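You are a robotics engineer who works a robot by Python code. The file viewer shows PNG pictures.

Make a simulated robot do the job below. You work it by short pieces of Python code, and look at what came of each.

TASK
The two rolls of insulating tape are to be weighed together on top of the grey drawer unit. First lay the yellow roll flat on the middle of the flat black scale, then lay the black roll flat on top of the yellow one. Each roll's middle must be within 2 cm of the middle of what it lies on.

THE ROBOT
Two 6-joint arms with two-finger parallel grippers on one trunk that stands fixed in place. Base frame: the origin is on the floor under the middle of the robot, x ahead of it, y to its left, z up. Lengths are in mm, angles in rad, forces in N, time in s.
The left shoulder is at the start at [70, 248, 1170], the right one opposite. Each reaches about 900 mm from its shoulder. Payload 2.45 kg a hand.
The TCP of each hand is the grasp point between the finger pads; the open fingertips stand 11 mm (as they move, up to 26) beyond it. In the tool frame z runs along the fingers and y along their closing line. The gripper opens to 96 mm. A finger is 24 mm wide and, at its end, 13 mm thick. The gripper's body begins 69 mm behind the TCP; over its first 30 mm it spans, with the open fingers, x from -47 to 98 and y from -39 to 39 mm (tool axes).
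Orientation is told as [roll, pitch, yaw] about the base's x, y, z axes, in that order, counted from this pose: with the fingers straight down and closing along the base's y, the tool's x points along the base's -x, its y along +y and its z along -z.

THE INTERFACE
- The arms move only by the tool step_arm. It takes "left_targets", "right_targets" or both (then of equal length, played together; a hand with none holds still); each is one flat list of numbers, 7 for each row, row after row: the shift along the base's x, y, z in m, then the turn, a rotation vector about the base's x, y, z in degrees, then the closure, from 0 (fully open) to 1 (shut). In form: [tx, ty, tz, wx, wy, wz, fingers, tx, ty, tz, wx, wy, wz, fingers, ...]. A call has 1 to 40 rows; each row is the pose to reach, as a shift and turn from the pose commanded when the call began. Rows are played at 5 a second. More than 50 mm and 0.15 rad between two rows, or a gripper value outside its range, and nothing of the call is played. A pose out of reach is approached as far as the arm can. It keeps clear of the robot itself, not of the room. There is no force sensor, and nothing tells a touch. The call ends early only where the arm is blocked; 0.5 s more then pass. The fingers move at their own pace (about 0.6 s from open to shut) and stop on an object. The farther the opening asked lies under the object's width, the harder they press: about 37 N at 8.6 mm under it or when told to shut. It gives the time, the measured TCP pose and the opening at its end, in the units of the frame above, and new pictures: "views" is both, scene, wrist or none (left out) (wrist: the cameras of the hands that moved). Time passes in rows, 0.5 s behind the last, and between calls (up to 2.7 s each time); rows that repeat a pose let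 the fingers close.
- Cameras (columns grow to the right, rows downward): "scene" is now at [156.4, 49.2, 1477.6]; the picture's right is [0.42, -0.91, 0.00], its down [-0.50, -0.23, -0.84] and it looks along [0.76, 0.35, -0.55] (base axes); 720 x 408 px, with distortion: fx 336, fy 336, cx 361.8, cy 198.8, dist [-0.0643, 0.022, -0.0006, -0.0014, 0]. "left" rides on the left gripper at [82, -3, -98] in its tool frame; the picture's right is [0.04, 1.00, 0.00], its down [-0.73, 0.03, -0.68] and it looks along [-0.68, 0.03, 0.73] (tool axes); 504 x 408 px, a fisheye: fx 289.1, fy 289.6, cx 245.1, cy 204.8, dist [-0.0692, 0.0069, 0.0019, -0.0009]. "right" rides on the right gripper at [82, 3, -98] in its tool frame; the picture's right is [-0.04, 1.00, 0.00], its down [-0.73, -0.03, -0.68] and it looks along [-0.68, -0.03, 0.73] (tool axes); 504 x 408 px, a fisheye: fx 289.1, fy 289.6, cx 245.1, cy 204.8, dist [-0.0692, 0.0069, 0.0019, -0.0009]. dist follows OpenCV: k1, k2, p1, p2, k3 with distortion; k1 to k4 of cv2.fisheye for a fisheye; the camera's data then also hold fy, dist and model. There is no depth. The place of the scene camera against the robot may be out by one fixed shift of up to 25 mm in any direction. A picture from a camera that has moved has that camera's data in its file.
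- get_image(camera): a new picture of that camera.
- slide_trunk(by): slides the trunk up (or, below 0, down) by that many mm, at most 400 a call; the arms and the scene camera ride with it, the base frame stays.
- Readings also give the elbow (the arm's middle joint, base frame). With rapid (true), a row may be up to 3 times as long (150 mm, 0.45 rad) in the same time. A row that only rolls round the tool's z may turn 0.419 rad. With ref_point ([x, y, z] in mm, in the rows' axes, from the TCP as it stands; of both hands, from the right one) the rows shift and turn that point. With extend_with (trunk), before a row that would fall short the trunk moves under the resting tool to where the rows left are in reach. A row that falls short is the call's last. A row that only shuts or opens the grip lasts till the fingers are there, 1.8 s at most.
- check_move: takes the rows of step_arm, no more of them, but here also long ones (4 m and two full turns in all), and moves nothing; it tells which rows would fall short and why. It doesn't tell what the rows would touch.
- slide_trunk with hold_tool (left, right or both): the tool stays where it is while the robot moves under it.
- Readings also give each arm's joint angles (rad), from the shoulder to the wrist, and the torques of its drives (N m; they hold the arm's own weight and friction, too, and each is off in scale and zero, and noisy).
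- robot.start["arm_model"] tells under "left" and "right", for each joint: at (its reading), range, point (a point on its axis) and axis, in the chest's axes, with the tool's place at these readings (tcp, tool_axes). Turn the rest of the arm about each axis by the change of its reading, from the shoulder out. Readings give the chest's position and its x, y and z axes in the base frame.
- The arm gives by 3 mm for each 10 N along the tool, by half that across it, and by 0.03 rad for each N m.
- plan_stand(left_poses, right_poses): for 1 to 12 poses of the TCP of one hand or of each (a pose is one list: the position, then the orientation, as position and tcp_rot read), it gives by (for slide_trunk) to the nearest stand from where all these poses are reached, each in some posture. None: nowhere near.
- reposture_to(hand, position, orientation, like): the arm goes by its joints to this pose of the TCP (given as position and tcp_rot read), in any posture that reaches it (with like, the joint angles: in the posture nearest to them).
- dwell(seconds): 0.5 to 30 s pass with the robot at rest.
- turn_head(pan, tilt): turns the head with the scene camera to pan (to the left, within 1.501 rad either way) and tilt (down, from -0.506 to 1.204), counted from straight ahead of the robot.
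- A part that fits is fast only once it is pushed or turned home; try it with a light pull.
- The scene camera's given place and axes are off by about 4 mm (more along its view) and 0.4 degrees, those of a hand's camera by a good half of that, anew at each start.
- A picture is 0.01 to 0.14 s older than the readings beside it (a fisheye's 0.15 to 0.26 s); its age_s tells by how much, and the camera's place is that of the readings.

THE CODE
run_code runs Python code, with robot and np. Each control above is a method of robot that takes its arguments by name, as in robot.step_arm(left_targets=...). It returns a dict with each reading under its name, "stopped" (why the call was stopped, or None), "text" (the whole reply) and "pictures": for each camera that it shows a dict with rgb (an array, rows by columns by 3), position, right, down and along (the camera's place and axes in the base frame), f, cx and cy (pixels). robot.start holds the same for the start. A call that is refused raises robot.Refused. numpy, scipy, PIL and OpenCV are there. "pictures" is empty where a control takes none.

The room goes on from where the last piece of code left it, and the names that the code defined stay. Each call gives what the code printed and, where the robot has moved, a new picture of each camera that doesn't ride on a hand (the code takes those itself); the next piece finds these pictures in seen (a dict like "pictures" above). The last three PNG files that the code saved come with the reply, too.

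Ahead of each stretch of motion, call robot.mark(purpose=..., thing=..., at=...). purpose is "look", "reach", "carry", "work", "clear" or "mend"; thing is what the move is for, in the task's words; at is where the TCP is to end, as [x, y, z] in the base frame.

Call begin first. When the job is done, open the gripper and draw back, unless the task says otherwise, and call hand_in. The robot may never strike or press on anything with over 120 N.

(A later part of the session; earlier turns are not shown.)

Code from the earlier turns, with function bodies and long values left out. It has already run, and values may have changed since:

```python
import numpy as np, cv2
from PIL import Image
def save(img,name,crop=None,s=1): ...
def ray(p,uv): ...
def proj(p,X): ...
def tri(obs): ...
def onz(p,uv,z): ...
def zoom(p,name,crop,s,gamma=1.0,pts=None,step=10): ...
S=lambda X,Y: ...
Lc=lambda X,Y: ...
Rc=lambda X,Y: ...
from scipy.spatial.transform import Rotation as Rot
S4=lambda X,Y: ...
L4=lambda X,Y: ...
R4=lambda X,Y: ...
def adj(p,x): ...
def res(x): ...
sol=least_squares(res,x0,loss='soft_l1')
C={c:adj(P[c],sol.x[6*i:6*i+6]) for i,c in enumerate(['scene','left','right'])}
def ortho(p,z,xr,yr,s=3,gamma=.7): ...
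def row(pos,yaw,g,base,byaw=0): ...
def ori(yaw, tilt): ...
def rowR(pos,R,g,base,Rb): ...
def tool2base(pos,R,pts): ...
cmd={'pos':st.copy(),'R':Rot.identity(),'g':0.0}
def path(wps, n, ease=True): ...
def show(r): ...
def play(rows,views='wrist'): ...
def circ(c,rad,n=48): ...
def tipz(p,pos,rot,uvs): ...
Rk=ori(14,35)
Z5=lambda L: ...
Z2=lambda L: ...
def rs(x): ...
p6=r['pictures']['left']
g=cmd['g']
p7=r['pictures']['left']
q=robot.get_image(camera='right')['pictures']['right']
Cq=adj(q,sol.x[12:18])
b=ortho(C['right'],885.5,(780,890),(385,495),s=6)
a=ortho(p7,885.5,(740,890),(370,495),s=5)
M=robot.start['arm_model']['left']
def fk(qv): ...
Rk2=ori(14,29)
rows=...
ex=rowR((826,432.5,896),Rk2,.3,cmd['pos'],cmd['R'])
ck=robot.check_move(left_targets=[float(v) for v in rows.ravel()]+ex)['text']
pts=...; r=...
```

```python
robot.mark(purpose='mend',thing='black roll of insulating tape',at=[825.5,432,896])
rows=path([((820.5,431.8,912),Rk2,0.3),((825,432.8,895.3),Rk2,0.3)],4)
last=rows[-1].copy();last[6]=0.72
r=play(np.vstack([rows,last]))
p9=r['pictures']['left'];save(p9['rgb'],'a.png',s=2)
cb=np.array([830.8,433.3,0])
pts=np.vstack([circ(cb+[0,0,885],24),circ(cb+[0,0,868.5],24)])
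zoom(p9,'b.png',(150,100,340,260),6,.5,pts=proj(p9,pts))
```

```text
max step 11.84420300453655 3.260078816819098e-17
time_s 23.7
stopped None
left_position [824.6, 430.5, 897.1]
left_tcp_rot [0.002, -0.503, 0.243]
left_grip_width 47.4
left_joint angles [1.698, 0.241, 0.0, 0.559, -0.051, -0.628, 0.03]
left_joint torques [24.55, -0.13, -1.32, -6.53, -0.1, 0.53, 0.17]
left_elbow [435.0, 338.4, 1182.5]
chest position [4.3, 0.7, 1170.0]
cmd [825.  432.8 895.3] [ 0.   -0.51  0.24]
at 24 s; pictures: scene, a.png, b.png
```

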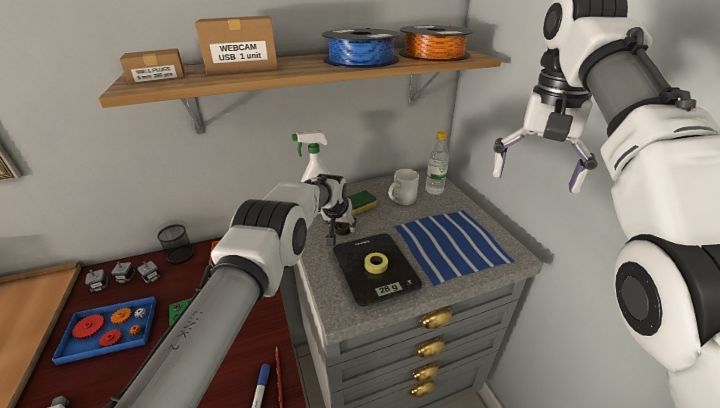

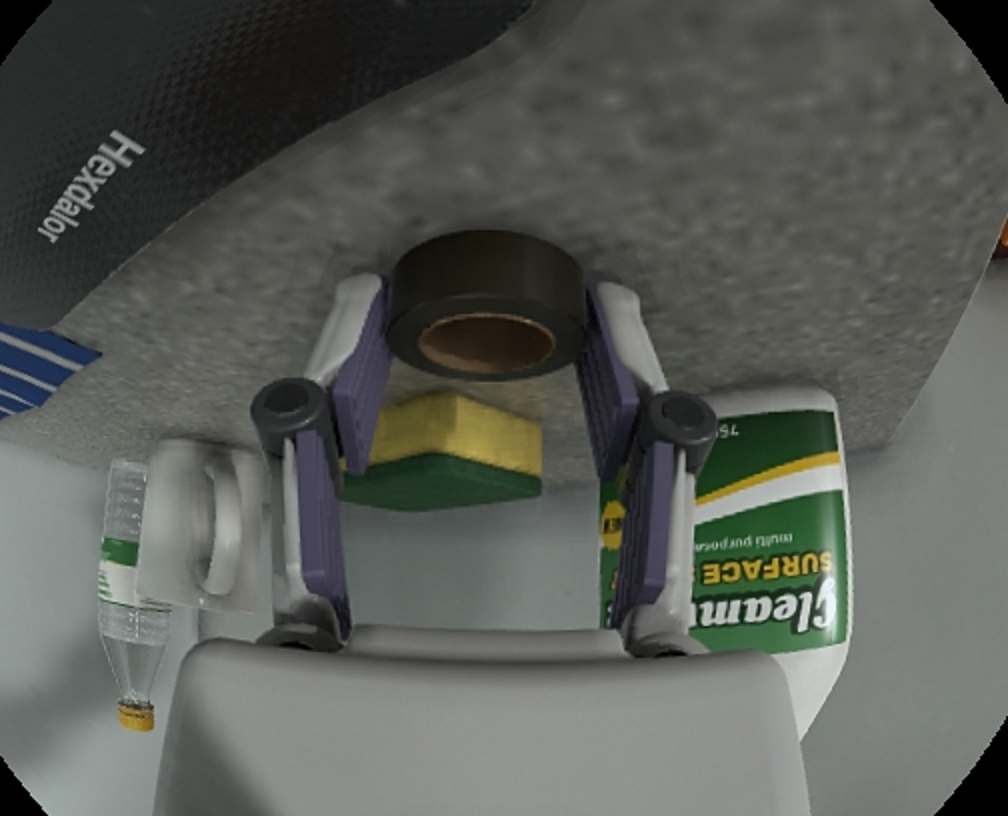

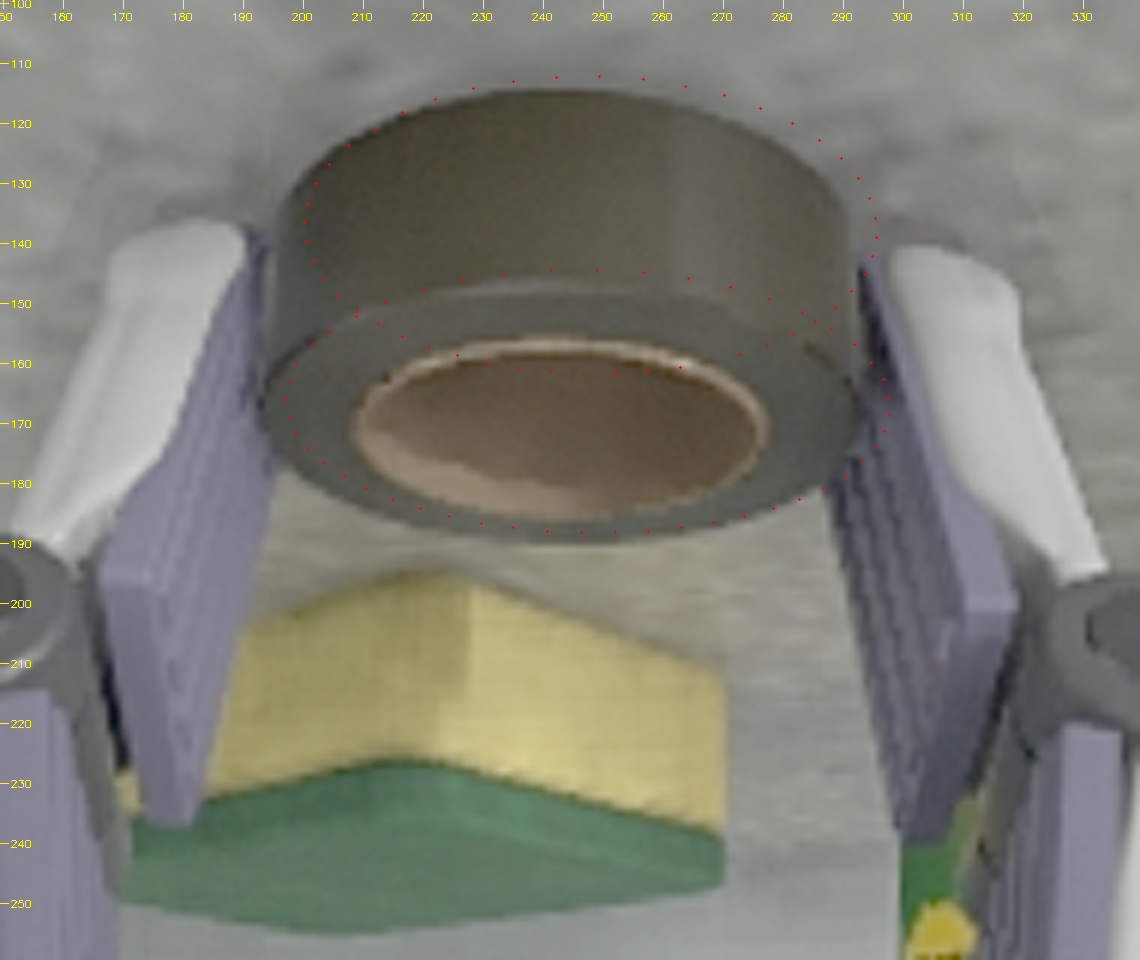

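```python
g=cmd['g']
robot.mark(purpose='carry',thing='black roll of insulating tape',at=[713,277,934])
r=play(path([((824,432,915),Rk2,g),((816,422,945),Rk2,g)],6))
p10=r['pictures']['left'];save(p10['rgb'],'a.png',s=2)
zoom(p10,'b.png',(150,100,340,260),6,.5,pts=proj(p9,pts))
```

```text
max step 11.494825568235834 0.0
time_s 25.3
stopped None
left_position [816.2, 420.3, 945.7]
left_tcp_rot [0.002, -0.503, 0.243]
left_grip_width 47.4
left_joint angles [1.868, 0.237, 0.0, 0.768, -0.126, -0.585, 0.086]
left_joint torques [26.61, -1.64, -0.71, -7.53, -0.02, 0.81, 0.09]
left_elbow [426.7, 339.0, 1245.7]
chest position [6.2, 1.3, 1169.0]
cmd [816. 422. 945.] [ 0.   -0.51  0.24]
at 25 s; pictures: scene, a.png, b.png
```

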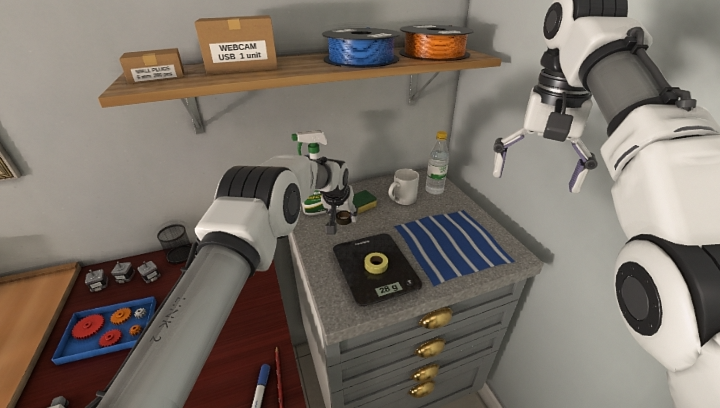

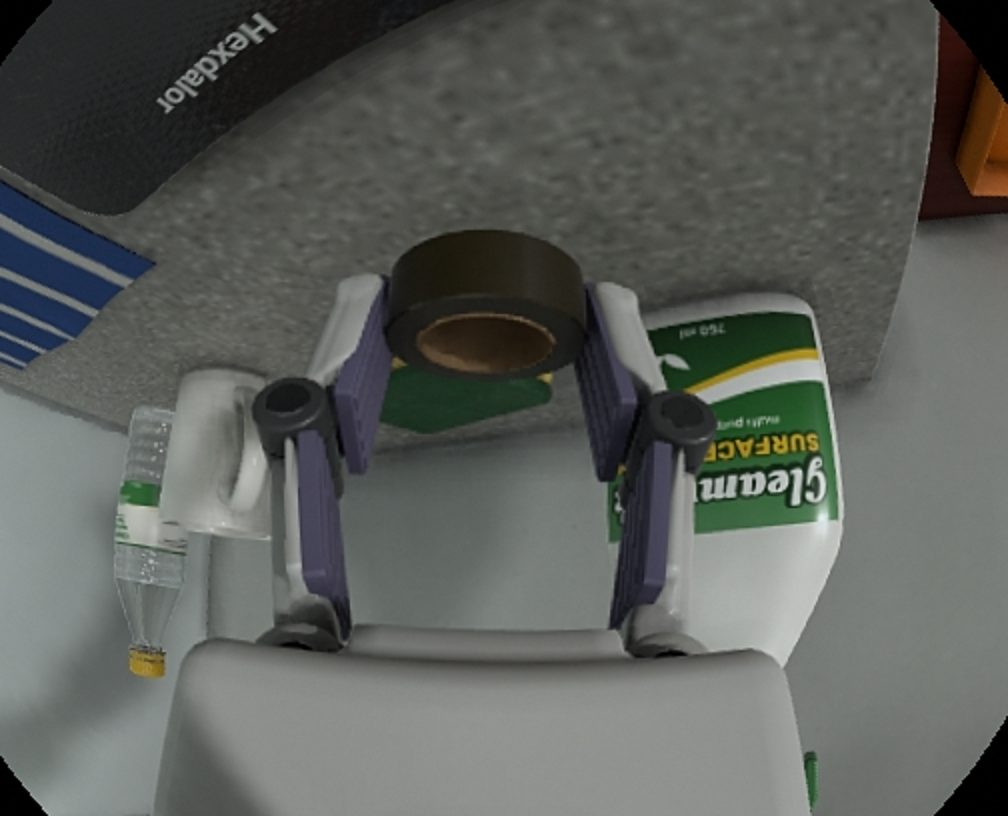

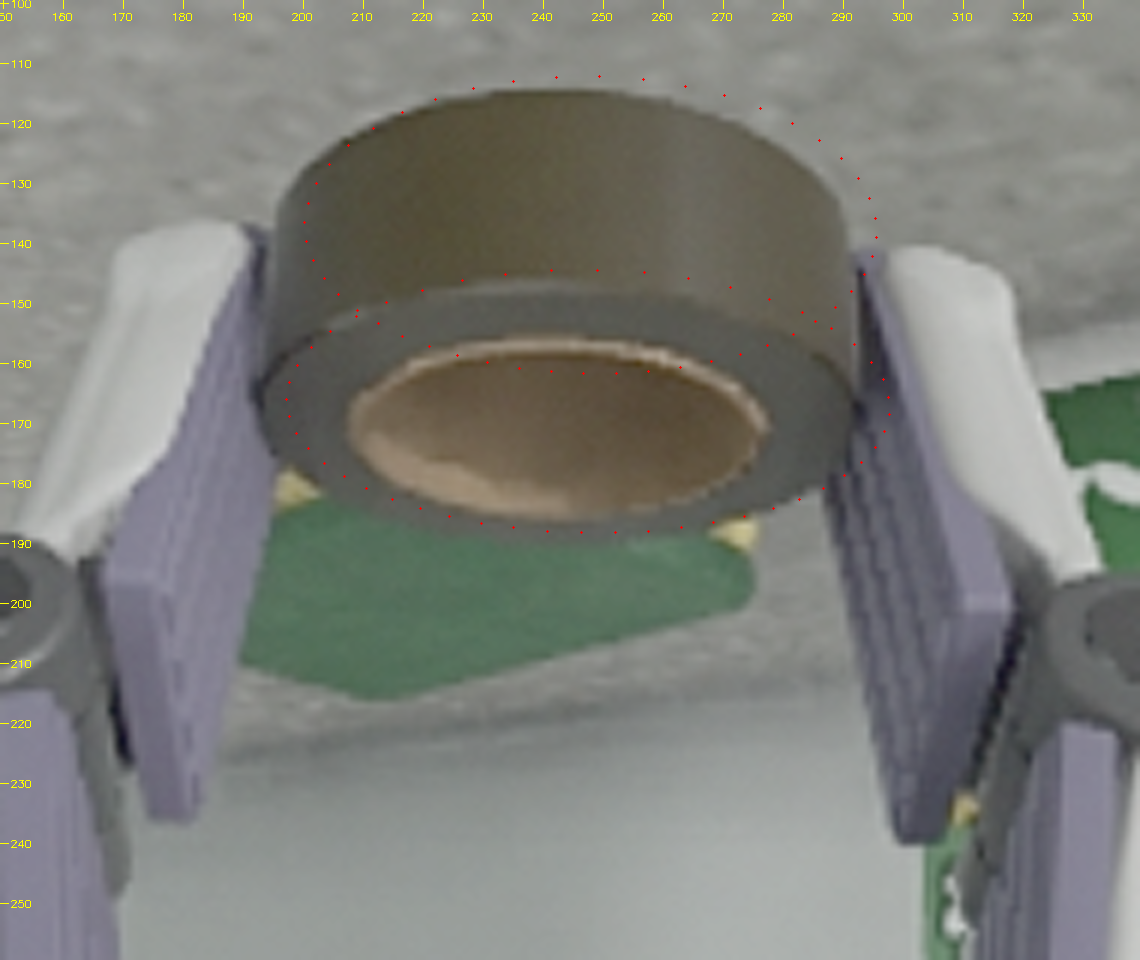

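```python
Rk3=ori(4,29)
robot.mark(purpose='carry',thing='black roll of insulating tape',at=[713,278.5,933])
rows=path([((790,386,964),ori(11.5,29),g),((728,299,966),ori(5,29),g),((713.5,278.8,950),Rk3,g),((713.5,278.8,933.5),Rk3,g)],13)
print((rows[:,:3]*1000+cmd['pos']).round(1))
r=play(rows)
p11=r['pictures']['left'];save(p11['rgb'],'a.png',s=2)
q=robot.get_image(camera='right')['pictures']['right'];zoom(q,'c.png',(330,20,470,160),7,.7)
pts=np.vstack([circ([720,278.5,904],29.2),circ([720,278.5,886.5],29.2)])
zoom(p11,'b.png',(160,60,330,200),6,.6,pts=proj(p11,pts))
```

```text
[[812.1 416.7 948.8]
 [806.3 408.6 954.6]
 [798.6 397.9 960.8]
 [789.1 384.7 964.1]
 [778.  369.2 964.7]
 [765.6 351.8 965.3]
 [752.9 333.9 965.7]
 [740.8 316.9 965.9]
 [730.  301.8 966. ]
 [719.7 287.4 961.5]
 [713.6 278.9 951.3]
 [713.5 278.8 941.7]
 [713.5 278.8 933.5]]
max step 21.94598111622186 0.024766094171420276
time_s 28.3
stopped None
left_position [712.1, 279.0, 935.2]
left_tcp_rot [-0.004, -0.502, 0.075]
left_grip_width 47.4
left_joint angles [2.161, 0.052, 0.0, 1.527, -0.283, -0.131, 0.293]
left_joint torques [24.21, -0.34, -0.82, -5.13, -0.15, 0.96, 0.09]
left_elbow [399.5, 268.2, 1352.8]
chest position [6.1, 0.9, 1169.0]
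cmd [713.5 278.8 933.5] [-0.   -0.51  0.07]
at 28 s; pictures: scene, a.png, c.png, b.png
```

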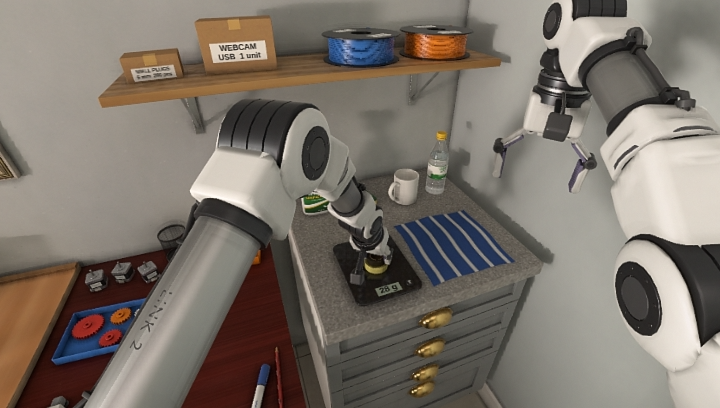

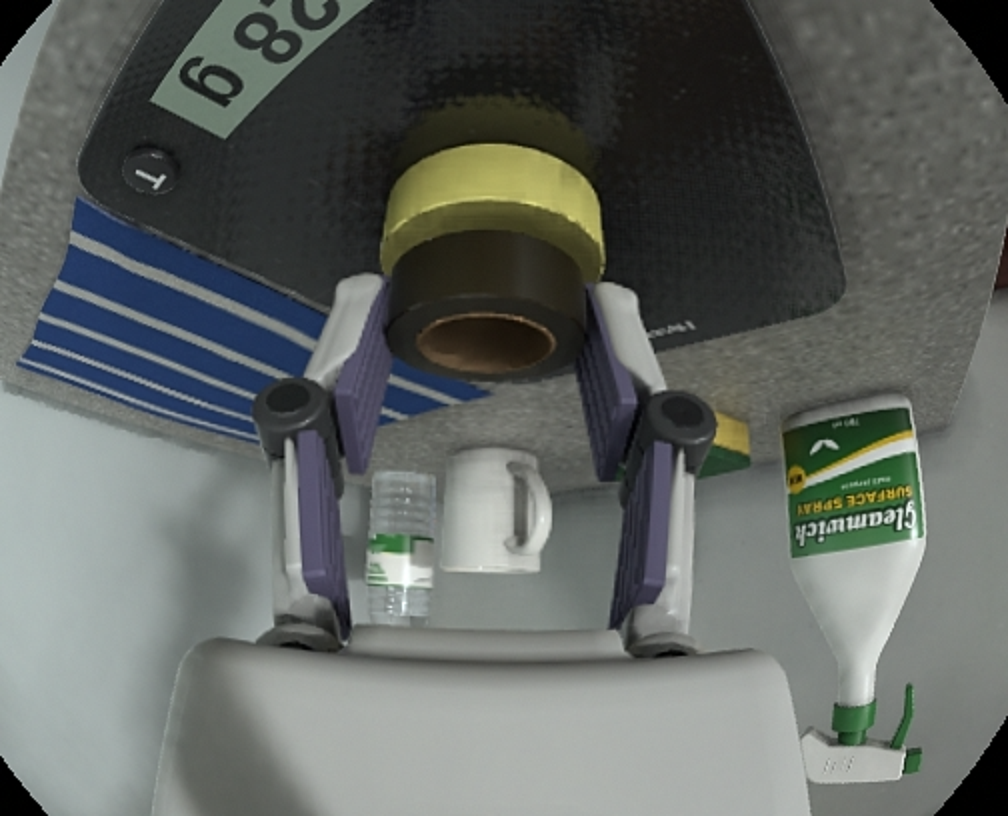

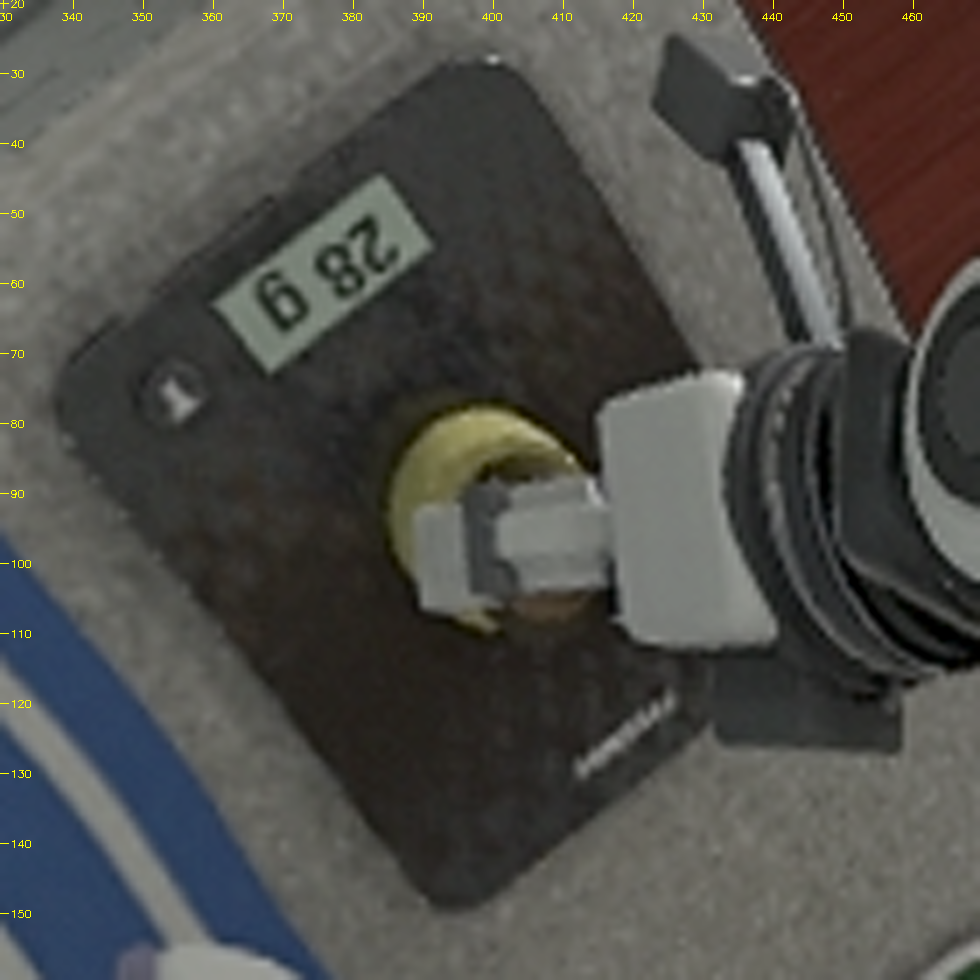

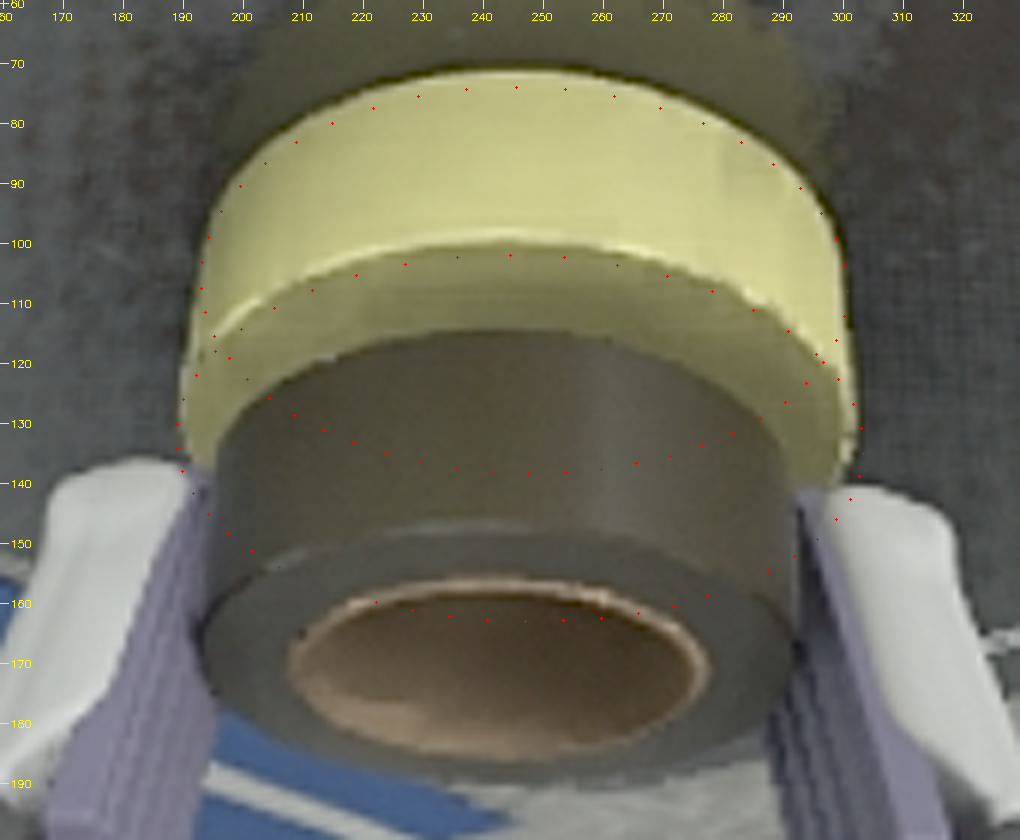

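```python
robot.mark(purpose='clear',thing='black roll of insulating tape',at=[712.5,279,931.5])
r=play([[0.0003,0.0003,-0.0022,0,0,0,g],[0.0003,0.0003,-0.0034,0,0,0,g],[0.0003,0.0003,-0.0034,0,0,0,1-70/96]])
p12=r['pictures']['left'];save(p12['rgb'],'a.png',s=2)
q=robot.get_image(camera='right')['pictures']['right'];zoom(q,'c.png',(330,20,470,160),7,.7)
```

```text
max step 2.240535650240808 0.0
time_s 29.1
stopped None
left_position [712.6, 278.2, 931.7]
left_tcp_rot [-0.004, -0.508, 0.075]
left_grip_width 70.3
left_joint angles [2.154, 0.052, 0.0, 1.532, -0.337, -0.113, 0.344]
left_joint torques [24.02, -0.24, -1.04, -5.21, -0.03, 0.74, 0.02]
left_elbow [398.9, 269.3, 1352.0]
chest position [5.9, 0.8, 1169.0]
cmd [713.8 279.1 930.1] [-0.   -0.51  0.07]
at 29 s; pictures: scene, a.png, c.png
```

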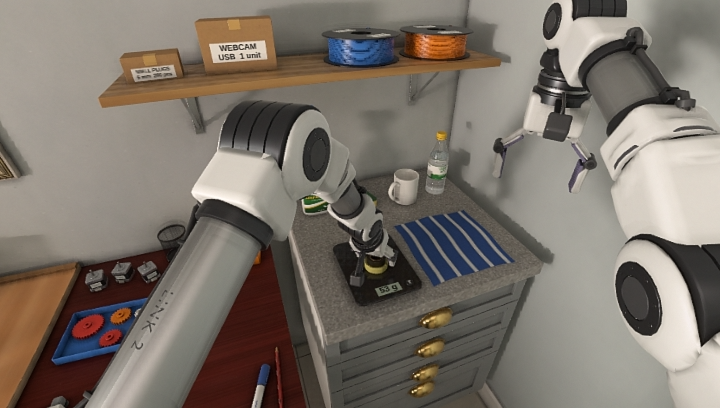

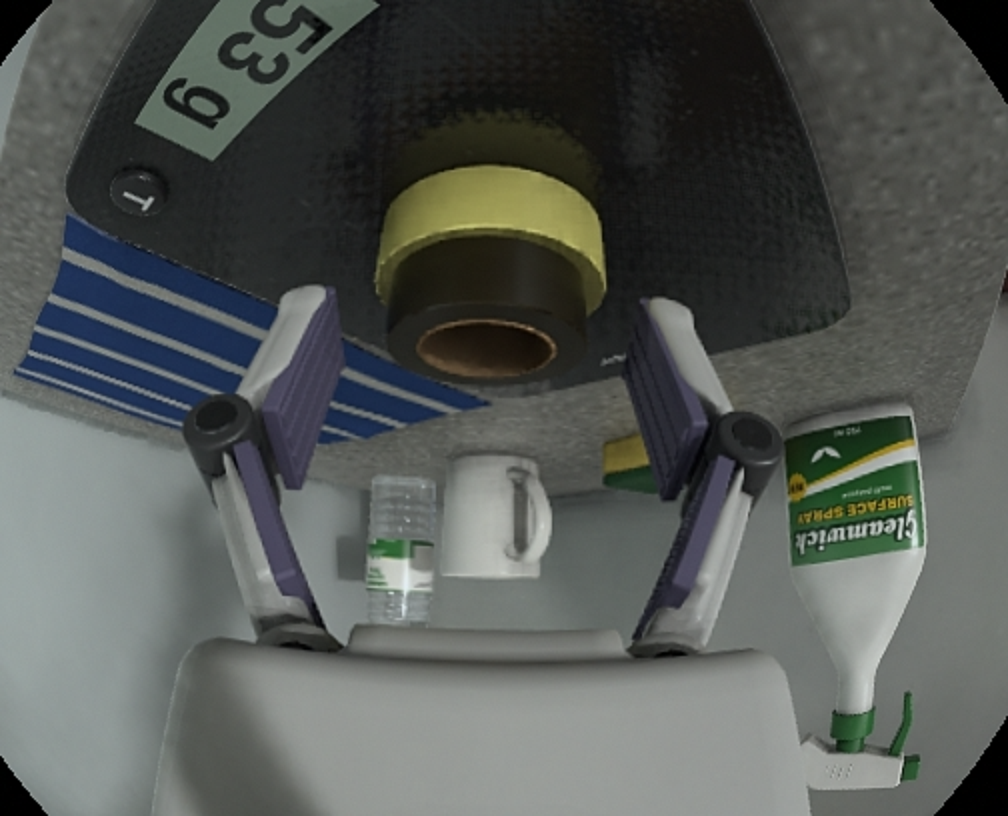

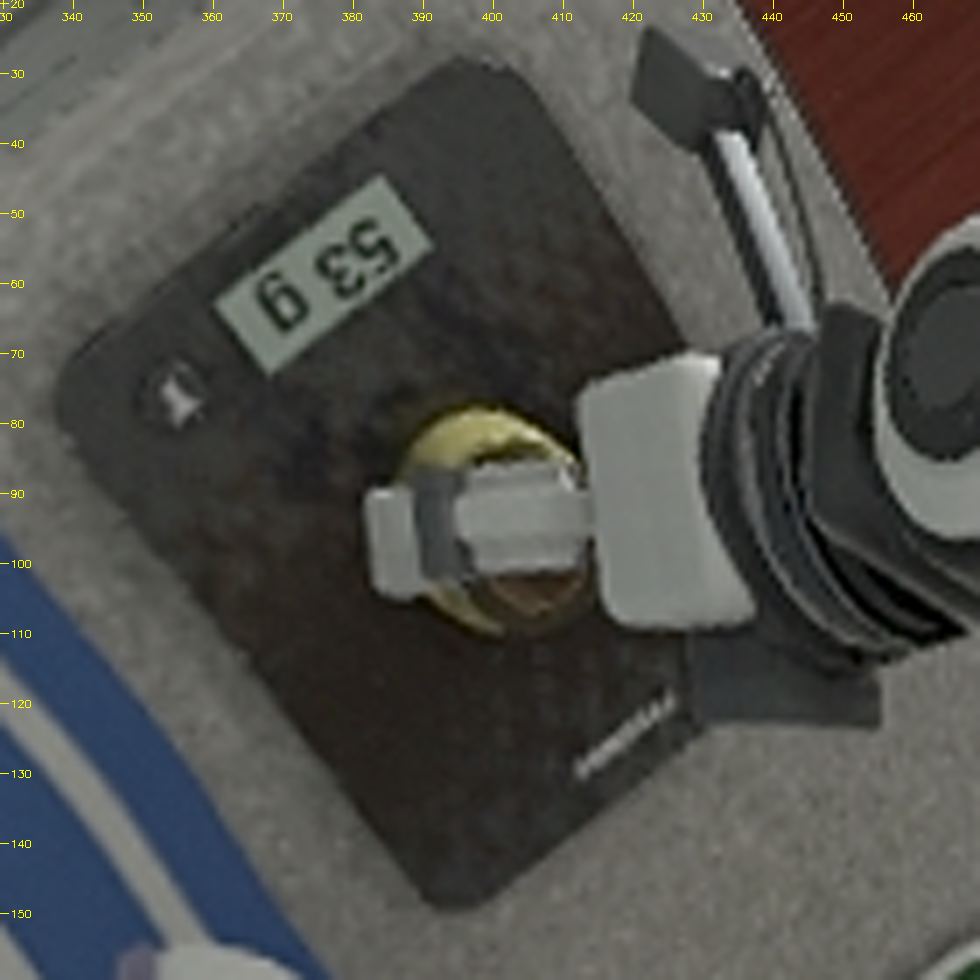

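```python
robot.mark(purpose='clear',thing='black roll of insulating tape',at=[630,330,1070])
r=play(path([((700,279,968),ori(4,27),0.15),((630,330,1070),ori(4,5),0.0)],9))
p13=r['pictures']['left']
q=robot.get_image(camera='right')['pictures']['right'];Cq=adj(q,sol.x[12:18])
sc=robot.get_image(camera='scene')['pictures']['scene'];Cs=adj(sc,sol.x[:6])
save(sc['rgb'],'a.png',(270,120,560,360),4)
def ov(p,s=3):
    im=ortho(p,886,(580,860),(140,420),s=s);return im
Image.fromarray(np.hstack([ov(p13,2),ov(Cq,2)])).save('b.png')
pts=np.vstack([circ([720,278.5,903.5],29.2),circ([720,278.5,886],29.2),circ([720,278.5,920.3],24)])
uv=proj(p13,pts);c=uv.mean(0).astype(int)
zoom(p13,'c.png',(c[0]-50,c[1]-50,c[0]+50,c[1]+50),8,.6,pts=uv)
```

```text
max step 25.95566231850573 0.07812341752019283
time_s 31.7
stopped None
left_position [627.3, 328.3, 1071.8]
left_tcp_rot [-0.001, -0.086, 0.07]
left_grip_width 94.8
left_joint angles [2.443, 0.178, 0.0, 1.482, -0.171, -0.871, 0.054]
left_joint torques [20.95, -2.48, -0.99, -6.15, -0.09, 0.33, 0.03]
left_elbow [328.6, 315.0, 1432.6]
chest position [5.7, 1.0, 1169.0]
cmd [ 630.  330. 1070.] [ 0.   -0.09  0.07]
at 32 s; pictures: scene, a.png, b.png, c.png
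```

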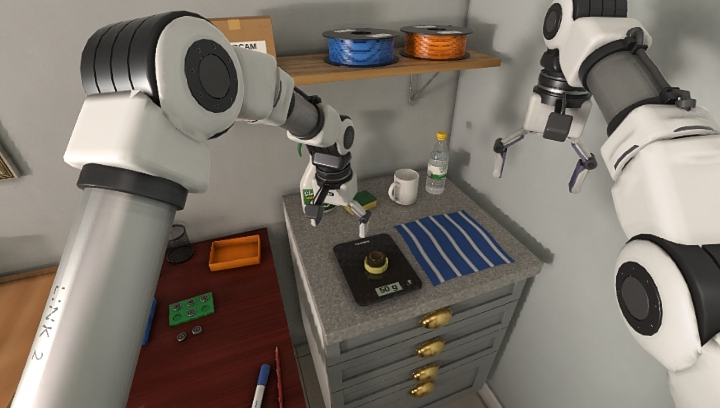

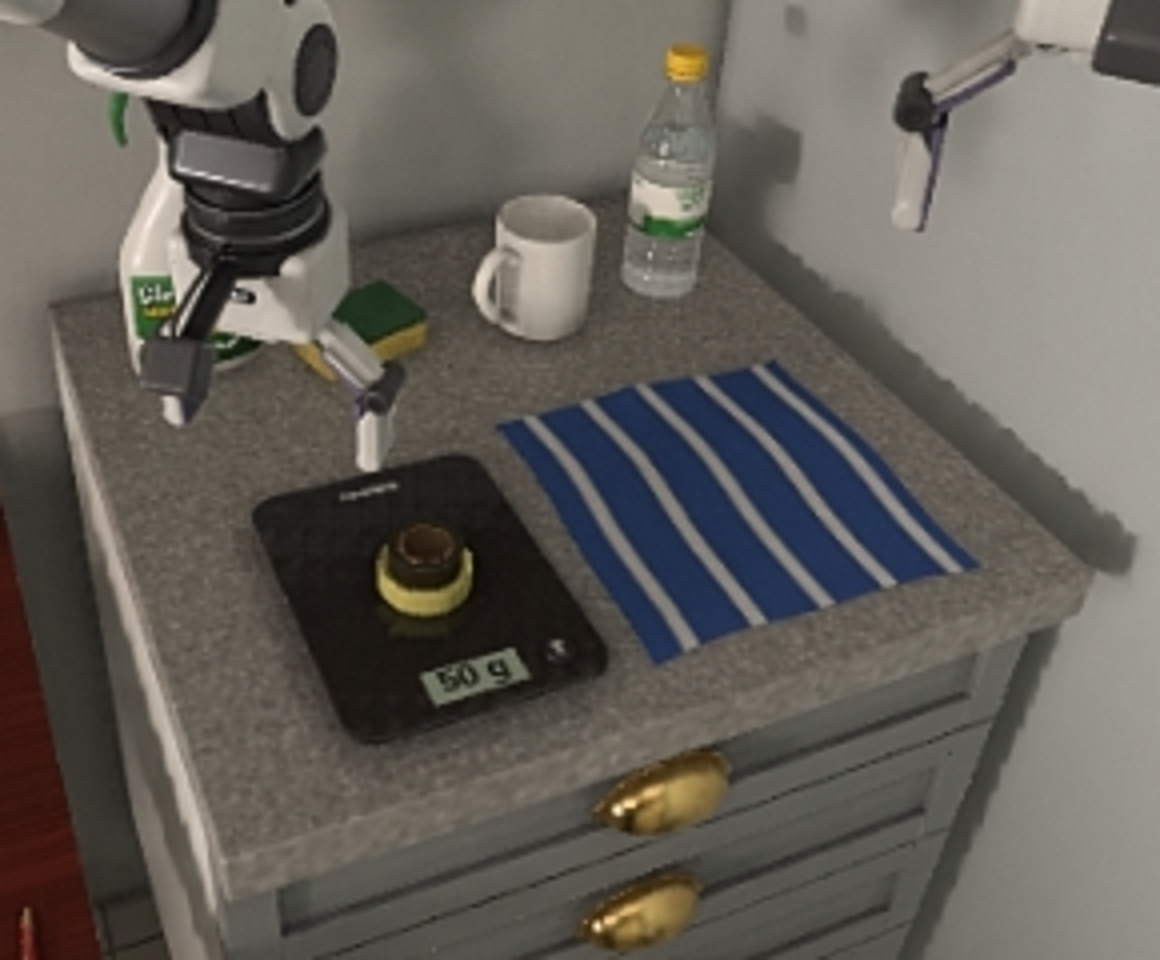

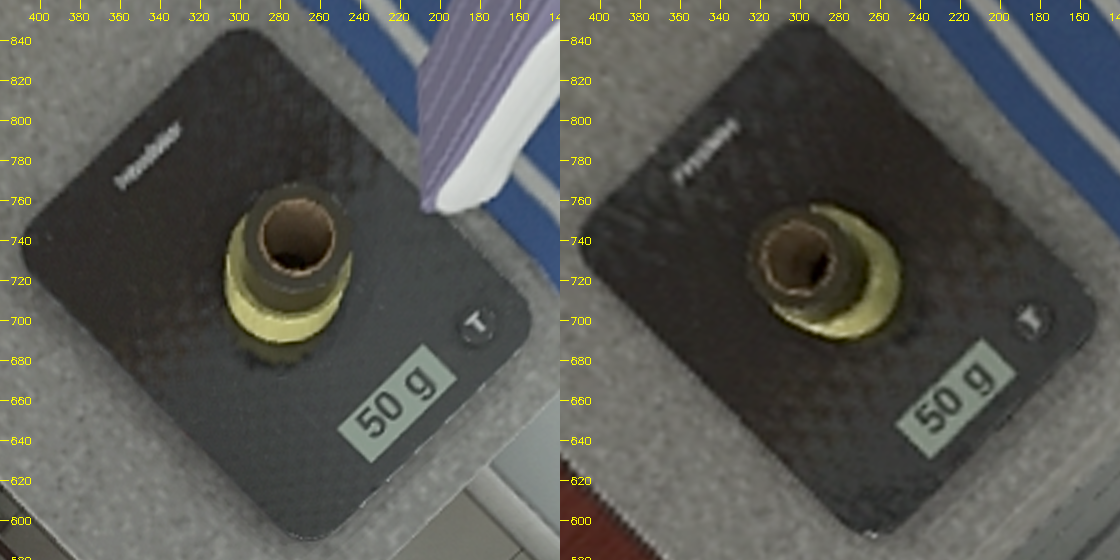

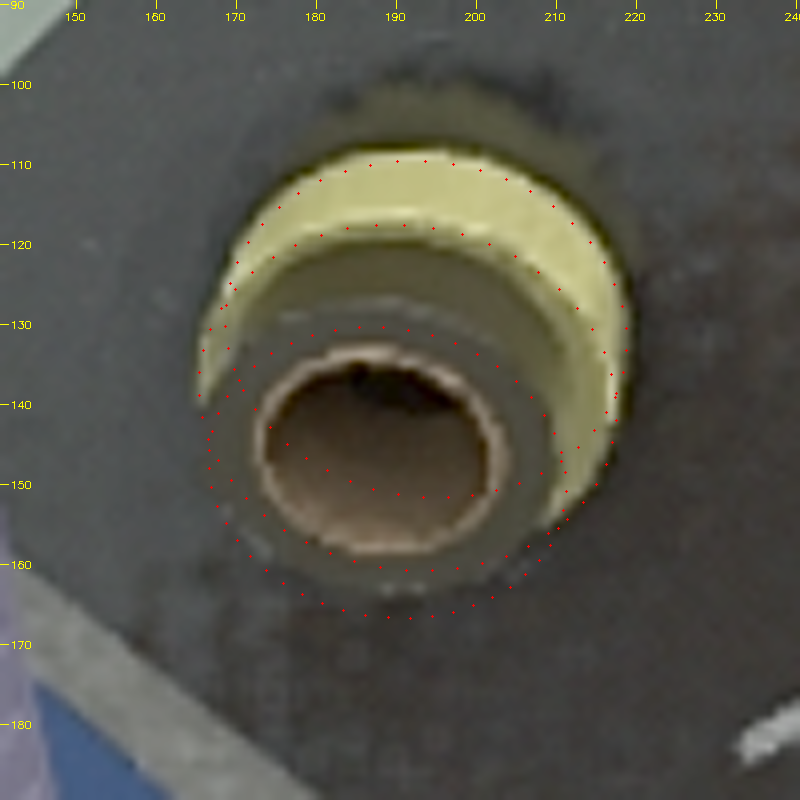

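Request:
hand_in()

```text
Handed in.
```

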